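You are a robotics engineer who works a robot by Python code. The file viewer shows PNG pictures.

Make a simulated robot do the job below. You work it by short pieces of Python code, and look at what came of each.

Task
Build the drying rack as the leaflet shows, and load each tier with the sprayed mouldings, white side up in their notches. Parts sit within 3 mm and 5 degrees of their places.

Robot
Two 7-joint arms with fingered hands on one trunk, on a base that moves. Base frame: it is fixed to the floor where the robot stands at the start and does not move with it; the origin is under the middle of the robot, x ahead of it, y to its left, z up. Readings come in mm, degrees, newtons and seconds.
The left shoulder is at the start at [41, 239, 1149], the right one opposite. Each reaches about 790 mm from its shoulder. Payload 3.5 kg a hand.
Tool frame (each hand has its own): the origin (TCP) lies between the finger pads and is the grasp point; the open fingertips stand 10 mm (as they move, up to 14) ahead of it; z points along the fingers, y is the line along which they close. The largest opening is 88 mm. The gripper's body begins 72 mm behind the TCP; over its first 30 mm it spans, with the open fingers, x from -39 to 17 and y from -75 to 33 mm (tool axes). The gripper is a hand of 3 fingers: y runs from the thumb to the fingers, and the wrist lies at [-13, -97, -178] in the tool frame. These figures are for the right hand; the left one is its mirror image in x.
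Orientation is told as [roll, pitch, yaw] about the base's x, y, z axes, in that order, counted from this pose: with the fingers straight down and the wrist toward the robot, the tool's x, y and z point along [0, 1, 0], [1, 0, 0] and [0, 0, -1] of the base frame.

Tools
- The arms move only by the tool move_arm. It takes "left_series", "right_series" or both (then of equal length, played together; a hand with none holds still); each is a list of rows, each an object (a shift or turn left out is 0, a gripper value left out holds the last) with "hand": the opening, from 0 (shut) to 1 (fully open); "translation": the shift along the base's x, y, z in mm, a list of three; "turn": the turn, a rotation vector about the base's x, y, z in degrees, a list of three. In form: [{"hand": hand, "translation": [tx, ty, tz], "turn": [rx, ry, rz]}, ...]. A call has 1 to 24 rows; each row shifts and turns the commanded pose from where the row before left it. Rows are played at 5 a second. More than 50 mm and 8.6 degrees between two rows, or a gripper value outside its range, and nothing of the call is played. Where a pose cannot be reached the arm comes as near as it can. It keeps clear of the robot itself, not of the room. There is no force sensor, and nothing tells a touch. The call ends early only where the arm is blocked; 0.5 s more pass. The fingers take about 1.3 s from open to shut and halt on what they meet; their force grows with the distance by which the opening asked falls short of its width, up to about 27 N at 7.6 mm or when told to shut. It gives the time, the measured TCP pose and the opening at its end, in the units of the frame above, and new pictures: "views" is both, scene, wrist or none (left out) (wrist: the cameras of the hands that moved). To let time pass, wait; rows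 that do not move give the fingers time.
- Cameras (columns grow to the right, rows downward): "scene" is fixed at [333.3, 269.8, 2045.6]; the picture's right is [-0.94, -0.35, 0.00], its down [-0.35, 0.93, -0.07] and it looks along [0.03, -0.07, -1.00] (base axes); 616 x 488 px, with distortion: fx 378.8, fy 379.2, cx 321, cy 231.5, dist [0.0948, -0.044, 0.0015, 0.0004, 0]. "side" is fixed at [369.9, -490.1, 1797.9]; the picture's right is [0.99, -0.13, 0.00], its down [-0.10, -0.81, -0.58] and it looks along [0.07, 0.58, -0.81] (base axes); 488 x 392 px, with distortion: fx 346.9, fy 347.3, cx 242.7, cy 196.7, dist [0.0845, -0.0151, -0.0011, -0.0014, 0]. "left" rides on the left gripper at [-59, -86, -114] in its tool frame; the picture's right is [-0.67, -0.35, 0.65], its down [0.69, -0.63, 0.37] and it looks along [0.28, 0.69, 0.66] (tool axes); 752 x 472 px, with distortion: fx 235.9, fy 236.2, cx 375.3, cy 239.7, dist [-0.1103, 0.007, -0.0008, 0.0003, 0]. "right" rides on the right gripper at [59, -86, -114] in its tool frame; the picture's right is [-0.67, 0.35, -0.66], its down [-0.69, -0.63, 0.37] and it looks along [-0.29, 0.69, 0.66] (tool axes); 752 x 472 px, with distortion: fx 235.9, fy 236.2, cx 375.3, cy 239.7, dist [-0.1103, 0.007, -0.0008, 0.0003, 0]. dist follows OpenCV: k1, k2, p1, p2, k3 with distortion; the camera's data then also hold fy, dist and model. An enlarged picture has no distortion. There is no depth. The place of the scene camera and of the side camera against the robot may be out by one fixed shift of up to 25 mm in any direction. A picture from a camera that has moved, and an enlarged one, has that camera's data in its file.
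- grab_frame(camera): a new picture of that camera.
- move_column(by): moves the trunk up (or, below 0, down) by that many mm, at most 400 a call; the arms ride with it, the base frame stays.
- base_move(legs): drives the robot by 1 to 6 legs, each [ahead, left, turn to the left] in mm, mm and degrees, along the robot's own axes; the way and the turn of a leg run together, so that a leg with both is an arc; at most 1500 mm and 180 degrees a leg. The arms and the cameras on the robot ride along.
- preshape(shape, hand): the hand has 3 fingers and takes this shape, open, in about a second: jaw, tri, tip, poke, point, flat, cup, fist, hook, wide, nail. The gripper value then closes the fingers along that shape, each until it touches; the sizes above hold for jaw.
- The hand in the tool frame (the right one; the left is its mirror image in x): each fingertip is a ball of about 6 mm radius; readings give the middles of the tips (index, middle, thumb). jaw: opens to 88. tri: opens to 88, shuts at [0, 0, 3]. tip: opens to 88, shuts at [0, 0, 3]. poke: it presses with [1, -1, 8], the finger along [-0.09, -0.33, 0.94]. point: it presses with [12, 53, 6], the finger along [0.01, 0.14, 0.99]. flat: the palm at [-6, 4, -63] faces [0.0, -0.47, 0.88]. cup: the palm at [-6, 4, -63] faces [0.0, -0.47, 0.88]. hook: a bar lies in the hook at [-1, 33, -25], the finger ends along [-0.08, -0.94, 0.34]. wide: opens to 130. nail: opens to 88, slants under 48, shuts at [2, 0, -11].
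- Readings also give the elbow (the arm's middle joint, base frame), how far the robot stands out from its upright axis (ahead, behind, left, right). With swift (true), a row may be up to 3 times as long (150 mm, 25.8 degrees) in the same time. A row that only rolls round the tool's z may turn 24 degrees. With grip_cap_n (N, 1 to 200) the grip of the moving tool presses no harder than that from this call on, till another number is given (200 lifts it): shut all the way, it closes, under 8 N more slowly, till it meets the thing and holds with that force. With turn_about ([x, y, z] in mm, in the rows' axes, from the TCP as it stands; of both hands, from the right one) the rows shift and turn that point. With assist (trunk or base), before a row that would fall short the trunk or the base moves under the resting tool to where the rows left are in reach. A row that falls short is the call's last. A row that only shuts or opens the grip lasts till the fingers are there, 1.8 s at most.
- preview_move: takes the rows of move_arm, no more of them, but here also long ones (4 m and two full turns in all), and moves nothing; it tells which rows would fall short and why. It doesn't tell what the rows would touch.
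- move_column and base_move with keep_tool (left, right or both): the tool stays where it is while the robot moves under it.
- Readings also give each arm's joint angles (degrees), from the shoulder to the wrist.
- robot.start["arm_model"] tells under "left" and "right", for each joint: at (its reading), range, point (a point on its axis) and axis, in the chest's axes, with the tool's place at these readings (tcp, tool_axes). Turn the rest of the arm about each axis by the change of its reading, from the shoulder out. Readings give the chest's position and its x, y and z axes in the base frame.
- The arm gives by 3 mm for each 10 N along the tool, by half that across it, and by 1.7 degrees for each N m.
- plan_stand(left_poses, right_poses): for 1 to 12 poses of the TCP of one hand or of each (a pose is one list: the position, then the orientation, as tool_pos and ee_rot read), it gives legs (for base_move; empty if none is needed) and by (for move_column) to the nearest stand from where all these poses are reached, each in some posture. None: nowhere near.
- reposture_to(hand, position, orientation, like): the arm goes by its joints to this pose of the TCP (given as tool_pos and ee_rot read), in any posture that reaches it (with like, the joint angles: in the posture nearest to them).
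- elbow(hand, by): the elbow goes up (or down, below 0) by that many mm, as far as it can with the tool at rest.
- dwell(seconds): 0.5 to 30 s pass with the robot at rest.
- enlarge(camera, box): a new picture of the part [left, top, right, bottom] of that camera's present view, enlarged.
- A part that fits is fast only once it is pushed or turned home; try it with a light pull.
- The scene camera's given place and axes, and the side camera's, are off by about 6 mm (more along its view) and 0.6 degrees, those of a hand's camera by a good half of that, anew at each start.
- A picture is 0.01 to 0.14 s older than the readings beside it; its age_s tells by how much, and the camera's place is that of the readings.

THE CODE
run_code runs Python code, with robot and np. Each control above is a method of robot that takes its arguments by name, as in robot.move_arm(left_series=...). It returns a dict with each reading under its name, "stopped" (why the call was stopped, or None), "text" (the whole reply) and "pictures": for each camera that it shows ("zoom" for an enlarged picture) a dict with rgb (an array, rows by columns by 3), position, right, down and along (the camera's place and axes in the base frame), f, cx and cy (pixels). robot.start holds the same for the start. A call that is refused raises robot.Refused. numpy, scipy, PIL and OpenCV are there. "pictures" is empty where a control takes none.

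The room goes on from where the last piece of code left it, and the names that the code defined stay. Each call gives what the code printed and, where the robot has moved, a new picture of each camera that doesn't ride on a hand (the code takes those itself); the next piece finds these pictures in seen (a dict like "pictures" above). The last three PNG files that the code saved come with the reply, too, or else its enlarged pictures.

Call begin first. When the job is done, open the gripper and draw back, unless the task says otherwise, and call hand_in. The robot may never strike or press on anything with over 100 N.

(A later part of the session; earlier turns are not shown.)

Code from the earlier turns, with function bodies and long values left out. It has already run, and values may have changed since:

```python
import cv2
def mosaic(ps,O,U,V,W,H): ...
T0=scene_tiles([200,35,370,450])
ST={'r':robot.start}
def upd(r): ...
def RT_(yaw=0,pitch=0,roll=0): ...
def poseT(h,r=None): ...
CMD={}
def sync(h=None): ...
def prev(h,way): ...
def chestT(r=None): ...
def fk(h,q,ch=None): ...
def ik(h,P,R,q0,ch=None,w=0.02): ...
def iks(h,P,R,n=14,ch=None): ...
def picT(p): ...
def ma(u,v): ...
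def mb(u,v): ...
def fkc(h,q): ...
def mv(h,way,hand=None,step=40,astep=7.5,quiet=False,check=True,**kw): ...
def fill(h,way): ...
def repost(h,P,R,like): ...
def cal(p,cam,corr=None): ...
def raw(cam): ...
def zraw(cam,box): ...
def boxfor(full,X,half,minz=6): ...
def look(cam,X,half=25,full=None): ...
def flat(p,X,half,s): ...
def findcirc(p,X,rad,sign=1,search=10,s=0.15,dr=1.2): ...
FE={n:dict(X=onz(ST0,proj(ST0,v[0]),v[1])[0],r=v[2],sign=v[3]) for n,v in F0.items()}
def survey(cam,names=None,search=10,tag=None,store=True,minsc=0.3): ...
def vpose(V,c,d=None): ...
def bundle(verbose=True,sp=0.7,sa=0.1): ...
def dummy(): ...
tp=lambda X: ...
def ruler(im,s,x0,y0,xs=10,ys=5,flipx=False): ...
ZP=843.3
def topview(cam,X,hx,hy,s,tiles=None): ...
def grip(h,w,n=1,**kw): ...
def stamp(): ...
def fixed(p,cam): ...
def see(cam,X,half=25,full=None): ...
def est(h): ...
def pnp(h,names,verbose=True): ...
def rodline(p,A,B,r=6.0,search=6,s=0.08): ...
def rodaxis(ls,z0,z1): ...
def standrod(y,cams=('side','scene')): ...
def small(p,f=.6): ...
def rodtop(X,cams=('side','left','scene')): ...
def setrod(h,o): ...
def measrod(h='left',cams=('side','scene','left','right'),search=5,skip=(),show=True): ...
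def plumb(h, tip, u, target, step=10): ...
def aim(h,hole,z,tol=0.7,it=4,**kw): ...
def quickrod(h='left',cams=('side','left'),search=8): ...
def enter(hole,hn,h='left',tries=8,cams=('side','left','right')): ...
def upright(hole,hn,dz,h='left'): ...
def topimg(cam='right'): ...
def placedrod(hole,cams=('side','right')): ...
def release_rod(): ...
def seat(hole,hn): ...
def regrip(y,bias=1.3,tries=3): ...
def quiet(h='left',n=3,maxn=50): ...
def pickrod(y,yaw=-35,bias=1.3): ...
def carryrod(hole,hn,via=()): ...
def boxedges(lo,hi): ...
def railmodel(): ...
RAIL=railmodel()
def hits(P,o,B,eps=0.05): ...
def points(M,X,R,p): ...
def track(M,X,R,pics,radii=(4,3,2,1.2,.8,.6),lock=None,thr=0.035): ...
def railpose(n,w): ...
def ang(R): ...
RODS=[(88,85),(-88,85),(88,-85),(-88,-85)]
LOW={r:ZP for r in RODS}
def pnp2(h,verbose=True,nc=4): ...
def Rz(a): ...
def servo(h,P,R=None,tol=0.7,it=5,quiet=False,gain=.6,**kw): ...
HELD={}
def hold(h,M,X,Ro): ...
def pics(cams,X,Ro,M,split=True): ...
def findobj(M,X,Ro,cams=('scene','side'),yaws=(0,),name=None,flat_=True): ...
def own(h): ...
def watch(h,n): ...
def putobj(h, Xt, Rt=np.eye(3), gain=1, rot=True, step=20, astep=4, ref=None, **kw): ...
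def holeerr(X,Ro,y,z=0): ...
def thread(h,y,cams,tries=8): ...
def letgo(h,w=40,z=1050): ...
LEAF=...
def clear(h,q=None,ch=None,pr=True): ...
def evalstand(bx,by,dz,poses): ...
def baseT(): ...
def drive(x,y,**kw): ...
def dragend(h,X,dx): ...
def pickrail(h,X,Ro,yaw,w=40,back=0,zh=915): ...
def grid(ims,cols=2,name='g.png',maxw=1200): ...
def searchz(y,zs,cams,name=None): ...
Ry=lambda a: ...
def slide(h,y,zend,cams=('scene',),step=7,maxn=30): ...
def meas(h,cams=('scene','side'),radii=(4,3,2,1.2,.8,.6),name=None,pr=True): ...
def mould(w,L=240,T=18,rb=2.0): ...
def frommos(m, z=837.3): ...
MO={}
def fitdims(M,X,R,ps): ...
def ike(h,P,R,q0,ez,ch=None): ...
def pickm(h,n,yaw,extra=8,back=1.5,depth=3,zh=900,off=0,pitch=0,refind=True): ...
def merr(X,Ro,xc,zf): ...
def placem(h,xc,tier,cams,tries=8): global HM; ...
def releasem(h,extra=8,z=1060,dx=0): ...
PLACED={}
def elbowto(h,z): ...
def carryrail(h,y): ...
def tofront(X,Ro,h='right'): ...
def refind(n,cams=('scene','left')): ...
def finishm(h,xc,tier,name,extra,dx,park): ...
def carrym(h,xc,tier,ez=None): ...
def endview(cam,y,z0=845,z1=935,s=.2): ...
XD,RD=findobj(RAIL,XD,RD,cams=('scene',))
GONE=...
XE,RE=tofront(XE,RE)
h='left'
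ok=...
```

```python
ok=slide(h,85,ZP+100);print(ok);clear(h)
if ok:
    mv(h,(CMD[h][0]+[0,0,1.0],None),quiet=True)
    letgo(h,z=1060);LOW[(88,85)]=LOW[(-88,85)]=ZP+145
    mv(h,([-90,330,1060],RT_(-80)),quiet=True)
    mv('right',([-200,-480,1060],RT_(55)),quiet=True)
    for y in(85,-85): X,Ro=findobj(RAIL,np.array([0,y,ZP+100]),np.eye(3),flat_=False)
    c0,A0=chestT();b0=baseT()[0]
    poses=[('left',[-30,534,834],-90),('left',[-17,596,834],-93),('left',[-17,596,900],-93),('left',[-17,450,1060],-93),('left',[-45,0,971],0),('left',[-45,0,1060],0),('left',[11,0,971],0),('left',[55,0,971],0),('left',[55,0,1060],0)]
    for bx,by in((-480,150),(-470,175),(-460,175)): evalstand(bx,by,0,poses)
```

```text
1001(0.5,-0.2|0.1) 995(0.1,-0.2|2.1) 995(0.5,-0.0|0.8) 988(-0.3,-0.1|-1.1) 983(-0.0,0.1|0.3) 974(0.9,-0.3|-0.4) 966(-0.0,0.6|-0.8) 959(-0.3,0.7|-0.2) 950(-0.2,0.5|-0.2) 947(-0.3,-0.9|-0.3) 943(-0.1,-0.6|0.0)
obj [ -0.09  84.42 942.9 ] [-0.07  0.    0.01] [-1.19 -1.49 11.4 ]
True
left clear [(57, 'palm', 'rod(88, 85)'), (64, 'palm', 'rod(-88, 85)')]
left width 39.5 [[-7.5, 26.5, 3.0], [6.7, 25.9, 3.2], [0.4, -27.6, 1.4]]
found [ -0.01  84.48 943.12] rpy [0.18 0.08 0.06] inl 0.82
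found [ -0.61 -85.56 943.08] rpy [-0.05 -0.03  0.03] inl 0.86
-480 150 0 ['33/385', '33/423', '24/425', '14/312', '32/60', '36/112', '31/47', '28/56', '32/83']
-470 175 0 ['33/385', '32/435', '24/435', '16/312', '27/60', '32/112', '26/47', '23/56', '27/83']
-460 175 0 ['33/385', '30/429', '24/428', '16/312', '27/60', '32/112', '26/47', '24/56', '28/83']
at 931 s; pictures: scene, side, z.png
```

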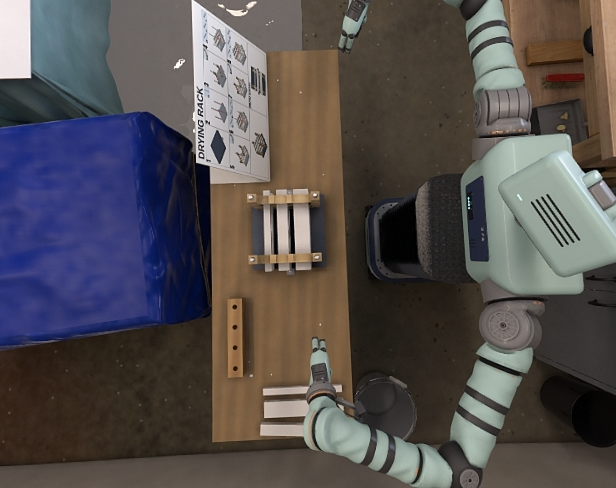

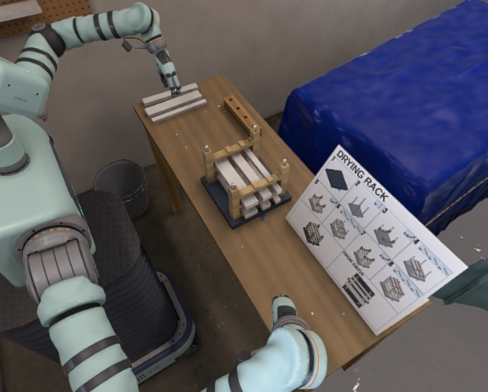

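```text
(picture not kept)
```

```python
dummy()
drive(-470,175);clear('left');clear('right')
h='left'
mv(h,([-30,520,930],RT_(-90)))
for n in('N3','W2','M2'):
    print(n,MO[n][1].round(1),ang(MO[n][2]).round(1));refind(n)
grid([see('left',[-30,540,830],120),see('side',[-30,540,830],130)],2,'a.png',900)
```

```text
base (array([-476.16,  175.38]), np.float64(0.19634495140497776)) {'left': array([  -7.,  491., 1063.]), 'right': array([-115., -313., 1059.])} [519.0, 259.0, 571.0, 639.0]
left clear [(356, 'fing', 'rod(88, 85)'), (357, 'fing', 'rod(-88, 85)')]
right clear [(185, 'fing', 'rod(-88, -85)'), (221, 'palm', 'rod(-88, -85)')]
left at [-31.6 520.8 930.9] err [-1.6  0.8  0.9] rot [-0.1  0.3  0.3] w 39.5 elb [-295.  690. 1142.] q [ 42.  77. -40.  90. 144. -87. -52.]
N3 [-27.  483.3 827.9] [0.  0.  0.1]
N3 [-27.1  483.35 827.45] [-1.3   0.04  0.12] z 827.7 inl 0.78
W2 [-30.  533.7 829.3] [ 0.1 -0.   0. ]
W2 [-29.95 534.02 829.3 ] [0.03 0.07 0.02] z 828.9 inl 0.86
M2 [-17.3 595.7 829.3] [ 0.  -0.2 -3.4]
M2 [-17.18 596.02 829.3 ] [-0.03  0.08 -3.32] z 828.9 inl 0.68
at 935 s; pictures: scene, side, z.png, a.png
```

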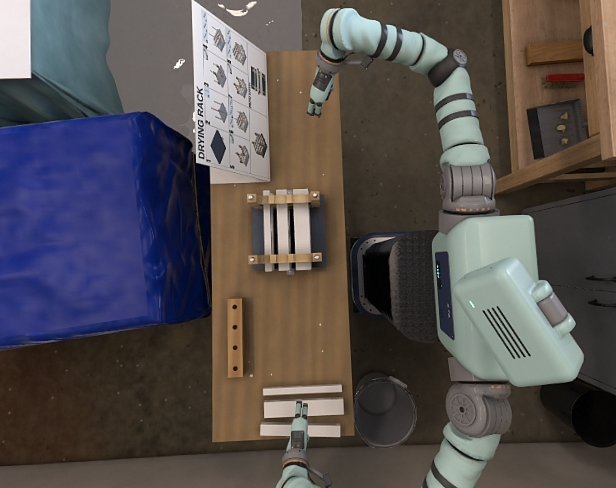

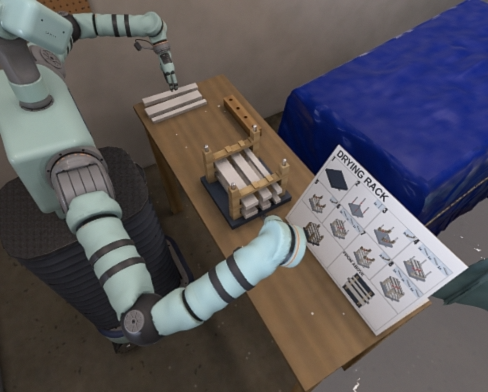

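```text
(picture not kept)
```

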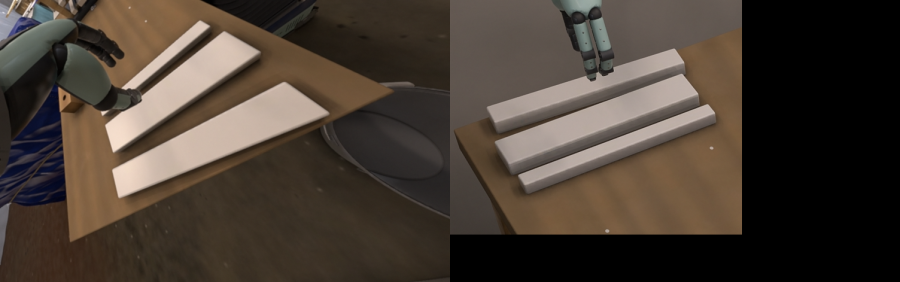

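```python
dummy()
def carry3(h,xc,ez=1200):
    keep=[np.copy(x) if isinstance(x,np.ndarray) else x for x in HELD[h]]
    X,Ro=meas(h,('scene','side'))
    if abs(ang(Ro)[0])>3 or ST['inl']<.45:
        print('doubtful fit, using the nominal grip');HELD[h]=keep
    mv(h,[(np.r_[CMD[h][0][:2],890],None),([-20,420,950],None),([-20,300,1062],Rz(25)@CMD[h][1])],step=25,astep=5,quiet=True);clear(h)
    P,R=est(h);yaw=np.degrees(np.arctan2(R[1,1],R[0,1]));Rt=Rz(np.round((ang(R@HELD[h][2])[2]-yaw)/90)*90)
    putobj(h,[xc,0,1052],Rt,step=25,astep=5);elbowto(h,ez)
    X,Ro=meas(h,('scene','side'),radii=(6,5,4,3,2,1.2,.8,.6))
    if abs(ang(Ro)[0])>4 or ST['inl']<.45: raise RuntimeError('check the fit')
    putobj(h,[xc,0,1025],Rt,step=20)
    X,Ro=meas(h,('scene','side'),radii=(6,5,4,3,2,1.2,.8,.6));clear(h)
pickm(h,'W2',-90,extra=8,back=2.7,depth=4.3)
carry3(h,-45)
ok=finishm(h,-45,3,'W3',8,0,[([-20,300,1060],RT_(-65)),([-20,450,950],RT_(-90)),([-20,590,910],RT_(-92))])
if ok:
    for n in('N3','M2'):refind(n)
```

```text
left width 51.4 [[-8.1, 33.3, 3.6], [6.7, 32.2, 2.9], [0.6, -32.9, 2.5]]
servo left [-30.9 538.1 859.1] err [-1.   1.4  1.1] cmd- [-0.1  0.1  1.8] rot [-0.19  0.28  0.19] n 4
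left clear [(387, 'fing', 'rod(-88, 85)'), (399, 'fing', 'rod(88, 85)')]
servo left [-30.5 536.2 834.2] err [-0.6 -0.5 -0.8] cmd- [-0.5  0.5  1. ] rot [-0.3   0.32  0.16] n 1
left clear [(387, 'fing', 'rod(-88, 85)'), (399, 'fing', 'rod(88, 85)')]
left width 40.3 [[-8.0, 26.3, 3.7], [7.6, 27.6, 3.8], [-0.1, -25.8, 2.9]]
obj [-30.53 537.58 838.53] rpy [-0.1   0.28 -0.51] inl 0.78 in tool [0.7 0.7 5.6] w 40.2
left clear [(182, 'fing', 'rod(-88, 85)'), (184, 'fing', 'rod(88, 85)')]
elbow [-141.  296. 1276.] [ 114.    7.  -81.   83.  101. -106.  135.]
obj [ -44.     -2.53 1052.29] rpy [-0.5  -0.09 90.68] inl 0.71 in tool [0.6 0.4 6.1] w 40.2
obj [ -45.46    2.42 1025.92] rpy [-0.18 -0.23 90.14] inl 0.67 in tool [0.7 0.3 6.2] w 40.2
left clear [(98, 'fing', 'rod(-88, 85)'), (102, 'palm', 'rod(-88, 85)')]
left clear [(77, 'flange', 'rod(-88, 85)'), (78, 'palm', 'rod(-88, 85)')]
0 [[2.6, 1.3, 21.6], [0.5, 1.3, 21.4]] roll 1.2 inl 0.65 [1.1 0.8 6.4]
1 [[0.2, -0.7, 13.1], [0.9, -0.7, 13.6]] roll 0.7 inl 0.60 [0.8 0.9 6. ]
2 [[1.4, 0.3, 1.9], [1.2, 0.3, 1.5]] roll 0.0 inl 0.70 [0.6 0.1 5.7]
3 [[0.7, -0.1, 1.1], [0.8, -0.1, -0.1]] roll -0.1 inl 0.65 [0.4 0.2 5.9]
4 [[1.1, -0.1, -0.8], [0.9, -0.1, -0.3]] roll -0.0 inl 0.67 [0.7 0.1 5.5]
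left clear [(60, 'cam', 'rod(-88, -85)'), (61, 'flange', 'rod(-88, 85)')]
left width 52.0 [[-7.8, 31.9, 3.7], [7.3, 31.9, 2.6], [-0.3, -34.1, 1.9]]
found [-44.06  -0.05 963.47] rpy [ 0.51 -0.03 90.01] inl 0.79
N3 [-27.12 482.64 827.45] [-2.11  0.   -0.24] z 826.6 inl 0.81
M2 [-17.19 596.35 829.3 ] [ 1.27 -0.02 -3.37] z 828.0 inl 0.87
at 967 s; pictures: scene, side, z.png
```

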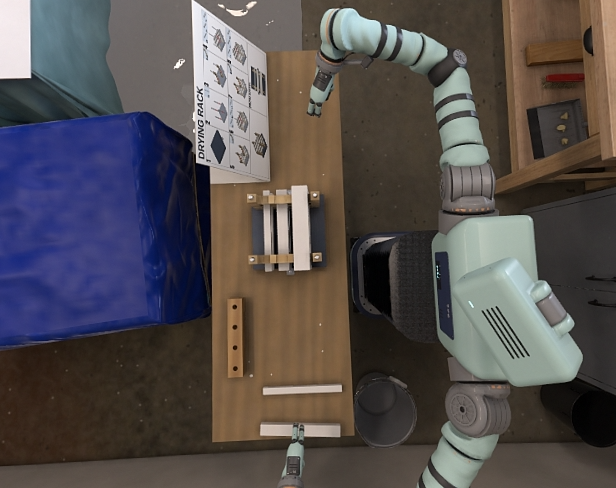

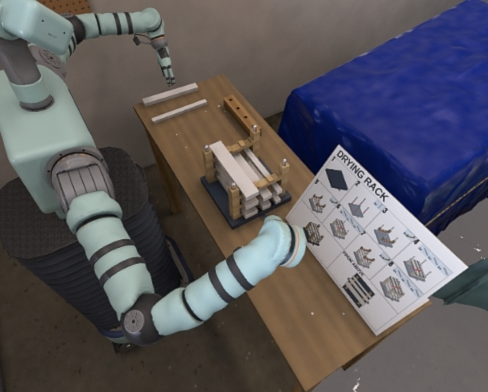

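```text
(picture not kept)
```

```python
dummy()
pickm(h,'M2',-90,extra=12,back=0,depth=4.3)
carry3(h,11.8)
ok=finishm(h,11.8,3,'M3',5,.7,[([-20,300,1060],RT_(-65)),([-27,490,930],RT_(-90))])
if ok: refind('N3')
```

```text
left width 43.5 [[-7.9, 28.1, 3.1], [6.6, 28.3, 3.3], [0.6, -29.1, 2.0]]
servo left [-16.6 595.6 857.8] err [ 0.6 -0.8 -0.2] cmd- [ 0.1 -0.7  0.5] rot [-0.02  0.32  0.14] n 3
left clear [(434, 'upper', 'rod(-88, 85)'), (447, 'fing', 'rod(-88, 85)')]
servo left [-16.6 596.2 834.1] err [ 0.6 -0.2 -0.9] cmd- [-0.9  0.5  1.5] rot [-0.    0.31  0.15] n 0
left clear [(435, 'upper', 'rod(-88, 85)'), (447, 'fing', 'rod(-88, 85)')]
left width 25.8 [[-7.3, 18.1, 3.8], [6.7, 18.9, 3.6], [0.3, -21.1, 2.6]]
obj [-16.75 597.43 839.15] rpy [-0.29 -0.03 -3.33] inl 0.72 in tool [-0.1  0.1  6.5] w 25.5
left clear [(184, 'fing', 'rod(-88, 85)'), (186, 'fing', 'rod(88, 85)')]
elbow [-136.  297. 1260.] [ 111.    6.  -80.   71.   97. -100.  121.]
obj [   9.46   -1.47 1051.28] rpy [ 0.71 -0.8  90.19] inl 0.72 in tool [-0.4 -0.7  6.2] w 25.4
obj [  11.51    1.24 1025.31] rpy [-0.39 -0.12 90.15] inl 0.68 in tool [-0.3 -0.9  6.3] w 25.4
left clear [(74, 'fing', 'rod(88, 85)'), (79, 'fing', 'rod(88, -85)')]
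left clear [(65, 'fing', 'rod(88, 85)'), (66, 'fing', 'rod(88, -85)')]
0 [[2.7, -1.4, 22.7], [2.2, -1.4, 22.4]] roll 0.5 inl 0.67 [ 0.3 -0.3  6.7]
1 [[-0.0, -0.7, 12.7], [-0.2, -0.7, 13.0]] roll 0.8 inl 0.73 [-0.6 -1.   6. ]
2 [[0.6, -1.7, 3.5], [0.5, -1.7, 3.7]] roll 0.6 inl 0.68 [-0.3 -1.   6.1]
3 [[0.4, -0.1, 1.1], [0.2, -0.1, 1.4]] roll 1.1 inl 0.72 [-0.3 -0.6  6.2]
4 [[-0.4, -0.4, -0.1], [-0.7, -0.4, -0.3]] roll 0.9 inl 0.68 [-0.1 -0.9  6. ]
left clear [(48, 'cam', 'rod(-88, -85)'), (64, 'wrist', 'rod(-88, 85)')]
left width 36.7 [[-9.0, 25.0, 4.2], [8.3, 24.7, 4.2], [0.1, -26.7, 3.7]]
found [ 10.84  -0.11 963.59] rpy [ 1.34 -0.07 89.85] inl 0.86
N3 [-27.06 482.42 827.45] [-0.02 -0.05 -0.26] z 827.3 inl 0.75
at 997 s; pictures: scene, side, z.png
```

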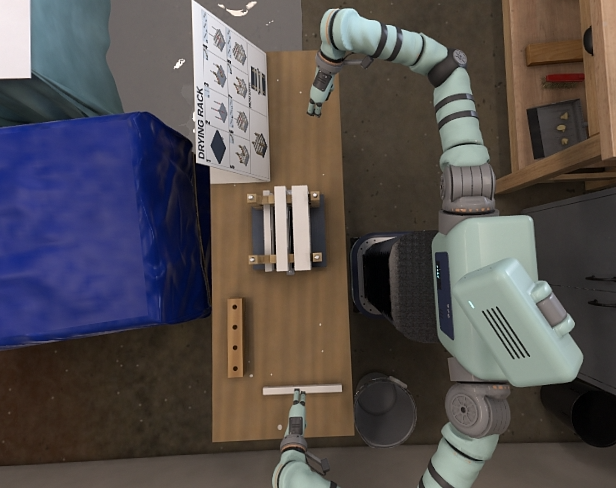

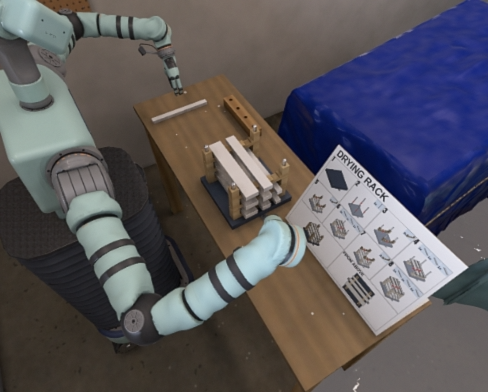

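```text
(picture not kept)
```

```python
dummy()
pickm(h,'N3',-90,extra=10,back=0.5,depth=3.5)
carry3(h,55.7)
ok=finishm(h,55.7,3,'N3',5,1,[([-20,300,1060],RT_(-65))])
im,_=topview('scene',[0,0,970],130,150,.45)
grid([im,see('side',[0,0,920],140)],2,'a.png')
```

```text
left width 31.8 [[-6.8, 21.1, 3.4], [8.1, 21.4, 3.6], [-0.3, -21.7, 2.0]]
servo left [-26.8 482.6 858.7] err [ 0.2 -0.4  0.7] cmd- [ 0.6 -0.6  1.6] rot [ 0.09  0.08 -0.06] n 2
left clear [(333, 'fing', 'rod(-88, 85)'), (344, 'fing', 'rod(88, 85)')]
servo left [-27.7 483.2 832.6] err [-0.6  0.2  0.5] cmd- [ 0.1 -0.   1.9] rot [ 0.1   0.04 -0.05] n 2
left clear [(334, 'fing', 'rod(-88, 85)'), (346, 'fing', 'rod(88, 85)')]
left width 17.7 [[-7.2, 13.4, 3.1], [8.7, 13.4, 3.3], [-0.4, -14.9, 1.6]]
obj [-27.65 481.76 836.38] rpy [ 0.19 -0.95  0.43] inl 0.65 in tool [1.5 0.4 5.6] w 17.7
left clear [(185, 'fing', 'rod(-88, 85)'), (185, 'fing', 'rod(88, 85)')]
elbow [-141.  292. 1248.] [109.   4. -79.  60.  94. -94. 109.]
obj [  53.94   -1.15 1053.57] rpy [ 3.44  1.27 89.5 ] inl 0.58 in tool [-0.3 -1.2  4.3] w 17.9
obj [  57.11   -2.69 1025.46] rpy [-0.56  0.76 89.81] inl 0.55 in tool [ 0.3 -1.6  4.1] w 17.9
left clear [(69, 'fing', 'rod(88, -85)'), (72, 'fing', 'rod(88, 85)')]
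left clear [(57, 'fing', 'rod(88, 85)'), (62, 'fing', 'rod(88, -85)')]
0 [[-1.1, 1.4, 25.5], [0.1, 1.4, 23.2]] roll 1.2 inl 0.64 [-0.6 -1.3  4.4]
1 [[0.9, 1.1, 12.4], [0.9, 1.1, 11.4]] roll 0.2 inl 0.56 [ 0.1 -0.2  5.3]
2 [[-1.3, -0.5, 3.3], [-1.3, -0.5, 2.2]] roll -1.0 inl 0.67 [-0.7 -0.7  4.6]
3 [[0.1, -0.5, 1.0], [-0.6, -0.5, 1.3]] roll -0.9 inl 0.60 [-0.  -1.9  3.8]
4 [[-0.3, 0.0, -0.6], [-0.6, 0.0, -0.8]] roll 0.7 inl 0.61 [-0.8 -0.6  3.4]
left clear [(49, 'cam', 'rod(-88, -85)'), (58, 'fing', 'rod(88, 85)')]
left width 23.0 [[-6.9, 16.2, 3.5], [7.3, 16.8, 3.1], [-1.8, -17.4, 1.1]]
found [ 56.19   0.08 962.98] rpy [ 1.58 -0.19 90.03] inl 0.96
at 1026 s; pictures: scene, side, z.png, a.png
```

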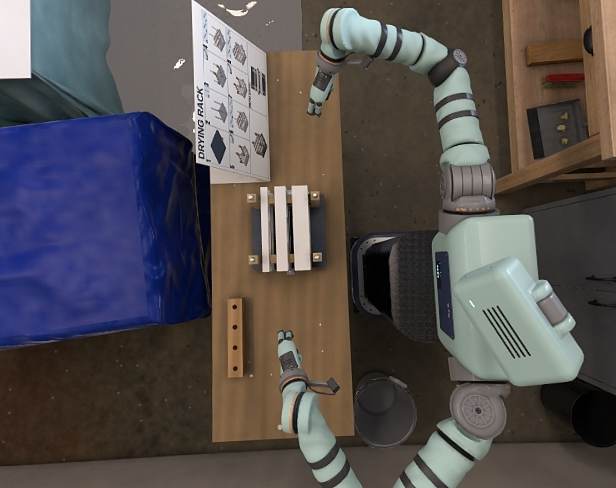

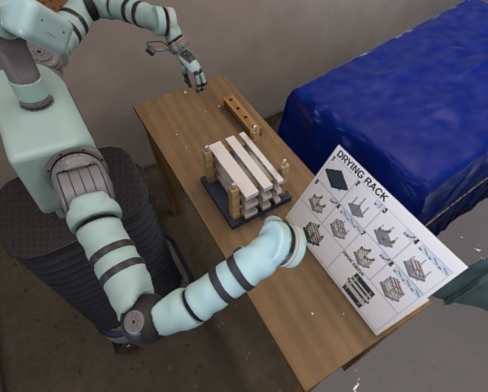

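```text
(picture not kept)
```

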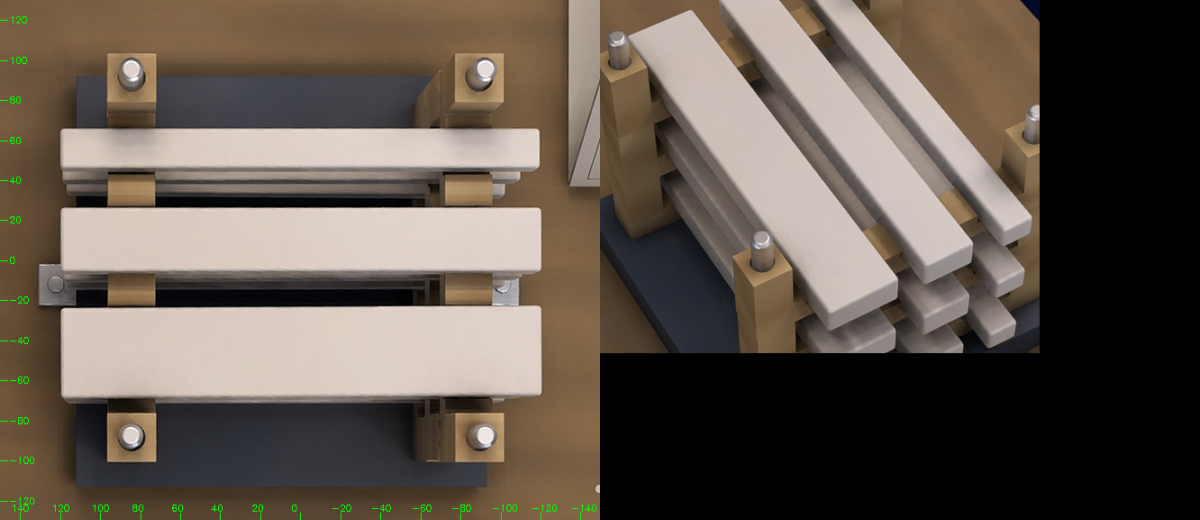

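```python
mv(h,([60,275,935],RT_(-80,-20)),quiet=True);clear(h);pnp2(h)
def endview(cam,y,z0=838,z1=1020,s=.36):
    full=raw(cam);ps=[p for p in [see(cam,[x,y,z],62,full) for x in(-52,52) for z in(880,975)] if p is not None]
    return ruler(mosaic(ps,np.array([-108,y,z1]),np.array([s,0,0]),np.array([0,0,-s]),int(216/s),int((z1-z0)/s)),s,-108,z1,20,10)
grid([endview('left',119.5),endview('side',-119.5)],2,'a.png')
ims=[]
for r in RODS: ims+=rodtop(np.r_[r,1010.],('side',))
grid(ims,4,'b.png')
for n in('s0','s3'):
    c=findcirc(see('scene',FE[n]['X'],14),FE[n]['X'],7,1,4);print(n,(c['X']-FE[n]['X']).round(1))
# leaflet now against the start
p=zraw('scene',[180,0,290,190]);old=T0[0];q=picT(old)
O=LEAF[3];U=(LEAF[2]-LEAF[3])/800;V=(LEAF[0]-LEAF[3])/600
now=[cal(zraw('scene',[200,35+72*k,302,116+72*k]),'scene') for k in range(2)]
a=mosaic(now,O,U,V,800,600).mean(2)[20:330,60:640].astype(np.float32);b=mosaic([cal(picT(t),'scene') for t in T0[:2]],O,U,V,800,600).mean(2)[20:330,60:640].astype(np.float32)
print('leaflet shift (0.5 mm units)',cv2.phaseCorrelate(a,b))
for k,(M,X,Ro) in PLACED.items(): print(k,X.round(1),round(ang(Ro)[2],1))
```

```text
left clear [(132, 'fing', 'rod(88, 85)'), (168, 'palm', 'rod(88, 85)')]
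pnp left ['s2', 's1'] [] [ 0.   -0.03  0.02  0.29  0.11  0.15] res 0.02
s0 [-0.  0.  0.]
s3 [-0.1 -0.2  0. ]
leaflet shift (0.5 mm units) ((0.9559989568078322, -2.241009408007045), 0.8957414449055989)
W1 [-45.8   0.5 864.2] 90.1
M1 [ 10.6   0.3 863.9] 90.1
N1 [ 55.5  -0.5 862.4] 89.6
W2 [-44.    0.4 913.6] 90.0
M2 [ 11.6  -0.2 913.8] 89.9
N2 [ 56.3   0.4 913.4] 90.0
W3 [-44.1  -0.  963.5] 90.0
M3 [ 10.8  -0.1 963.6] 89.9
N3 [ 56.2   0.1 963. ] 90.0
at 1028 s; pictures: scene, side, a.png, b.png
```

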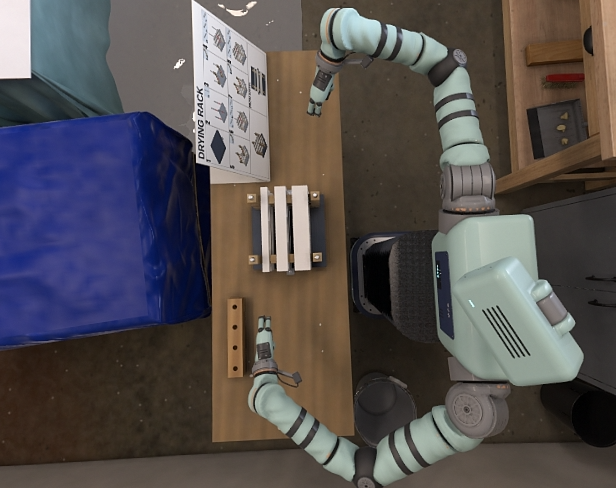

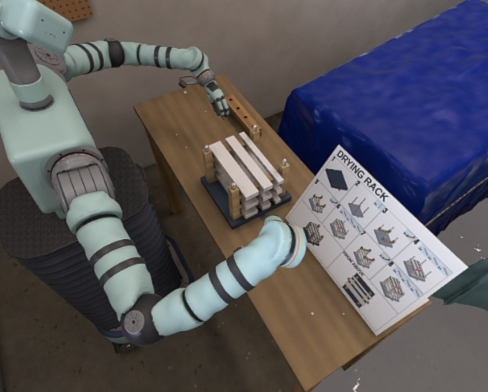

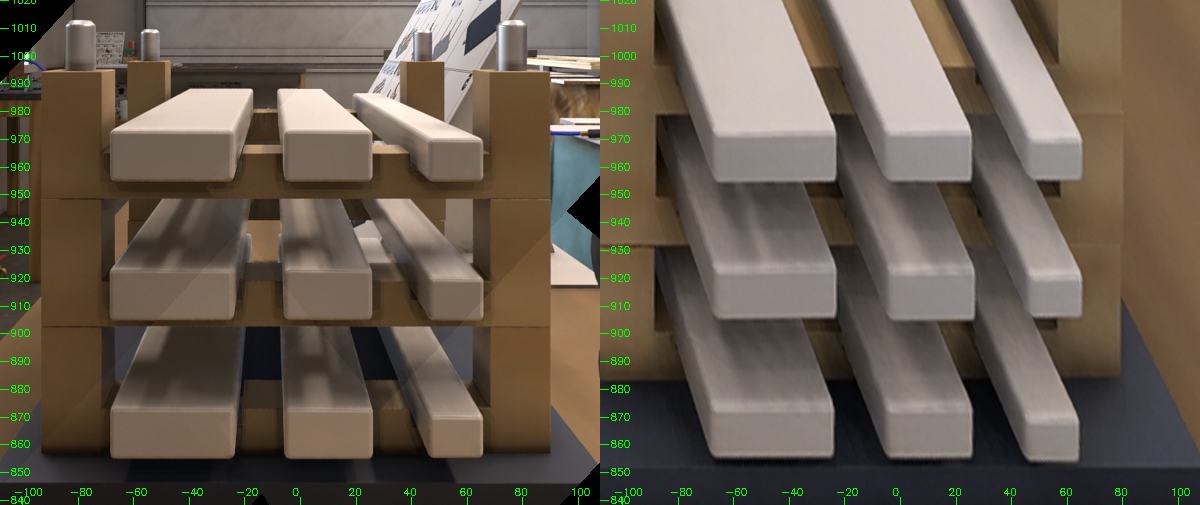

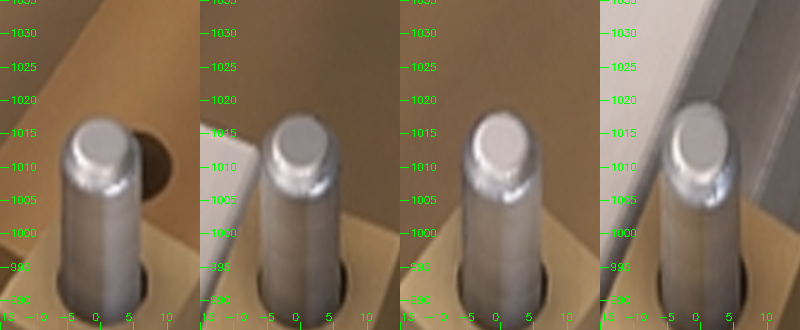

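```python
mv('left',[([30,330,980],RT_(-75)),([-80,400,1070],RT_(-60))],quiet=True)
grip('left',88,3);grip('right',88,3)
drive(-590,175)
upd(robot.dwell(seconds=3));clear('left');clear('right')
for k in('W3','M3','N3'): M,X,Ro=PLACED[k];findobj(M,X,Ro,flat_=False)
grid([see('side',[0,0,920],170)],1,'a.png')
```

```text
left width 81.1 [[-7.1, 49.9, 2.1], [6.9, 50.8, 4.8], [-0.6, -50.4, 1.2]]
right width 78.6 [[8.0, 48.7, 1.7], [-8.3, 50.3, 2.9], [0.5, -50.5, 1.4]]
base (array([-587.64,  179.07]), np.float64(-0.20365504859502082)) {'left': array([-192.,  397., 1068.]), 'right': array([-230., -315., 1059.])} [440.0, 257.0, 587.0, 639.0]
left clear [(272, 'fing', 'rod(-88, 85)'), (308, 'palm', 'rod(-88, 85)')]
right clear [(216, 'fing', 'rod(-88, -85)'), (254, 'palm', 'rod(-88, -85)')]
found [-45.26   0.06 963.39] rpy [-0.1  -0.08 90.3 ] inl 0.80
found [ 10.56   0.07 963.61] rpy [ 1.49 -0.08 89.98] inl 0.84
found [ 56.27   0.1  962.82] rpy [ 1.52 -0.24 90.06] inl 0.95
at 1058 s; pictures: scene, side, a.png
```

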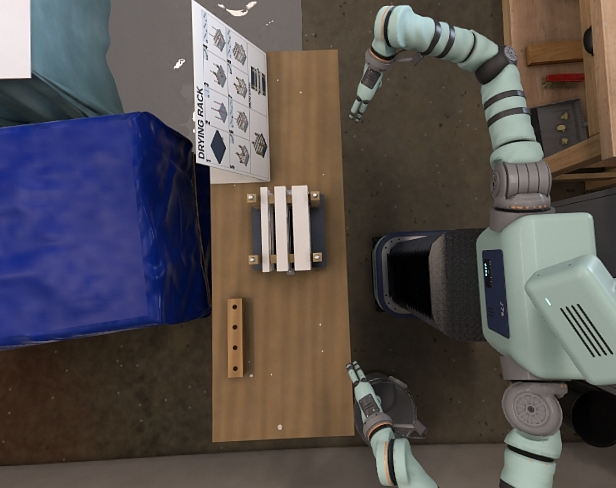

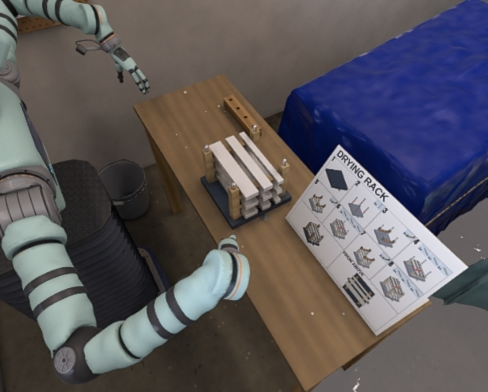

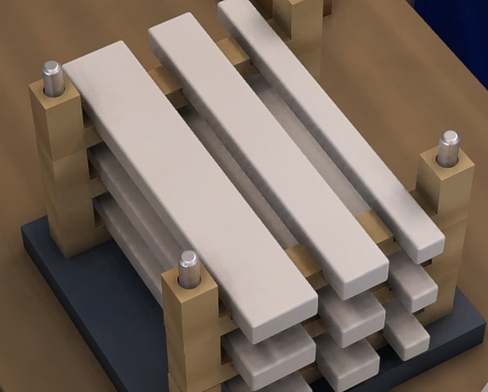

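Request:
hand_in()

```text
Handed in.
```

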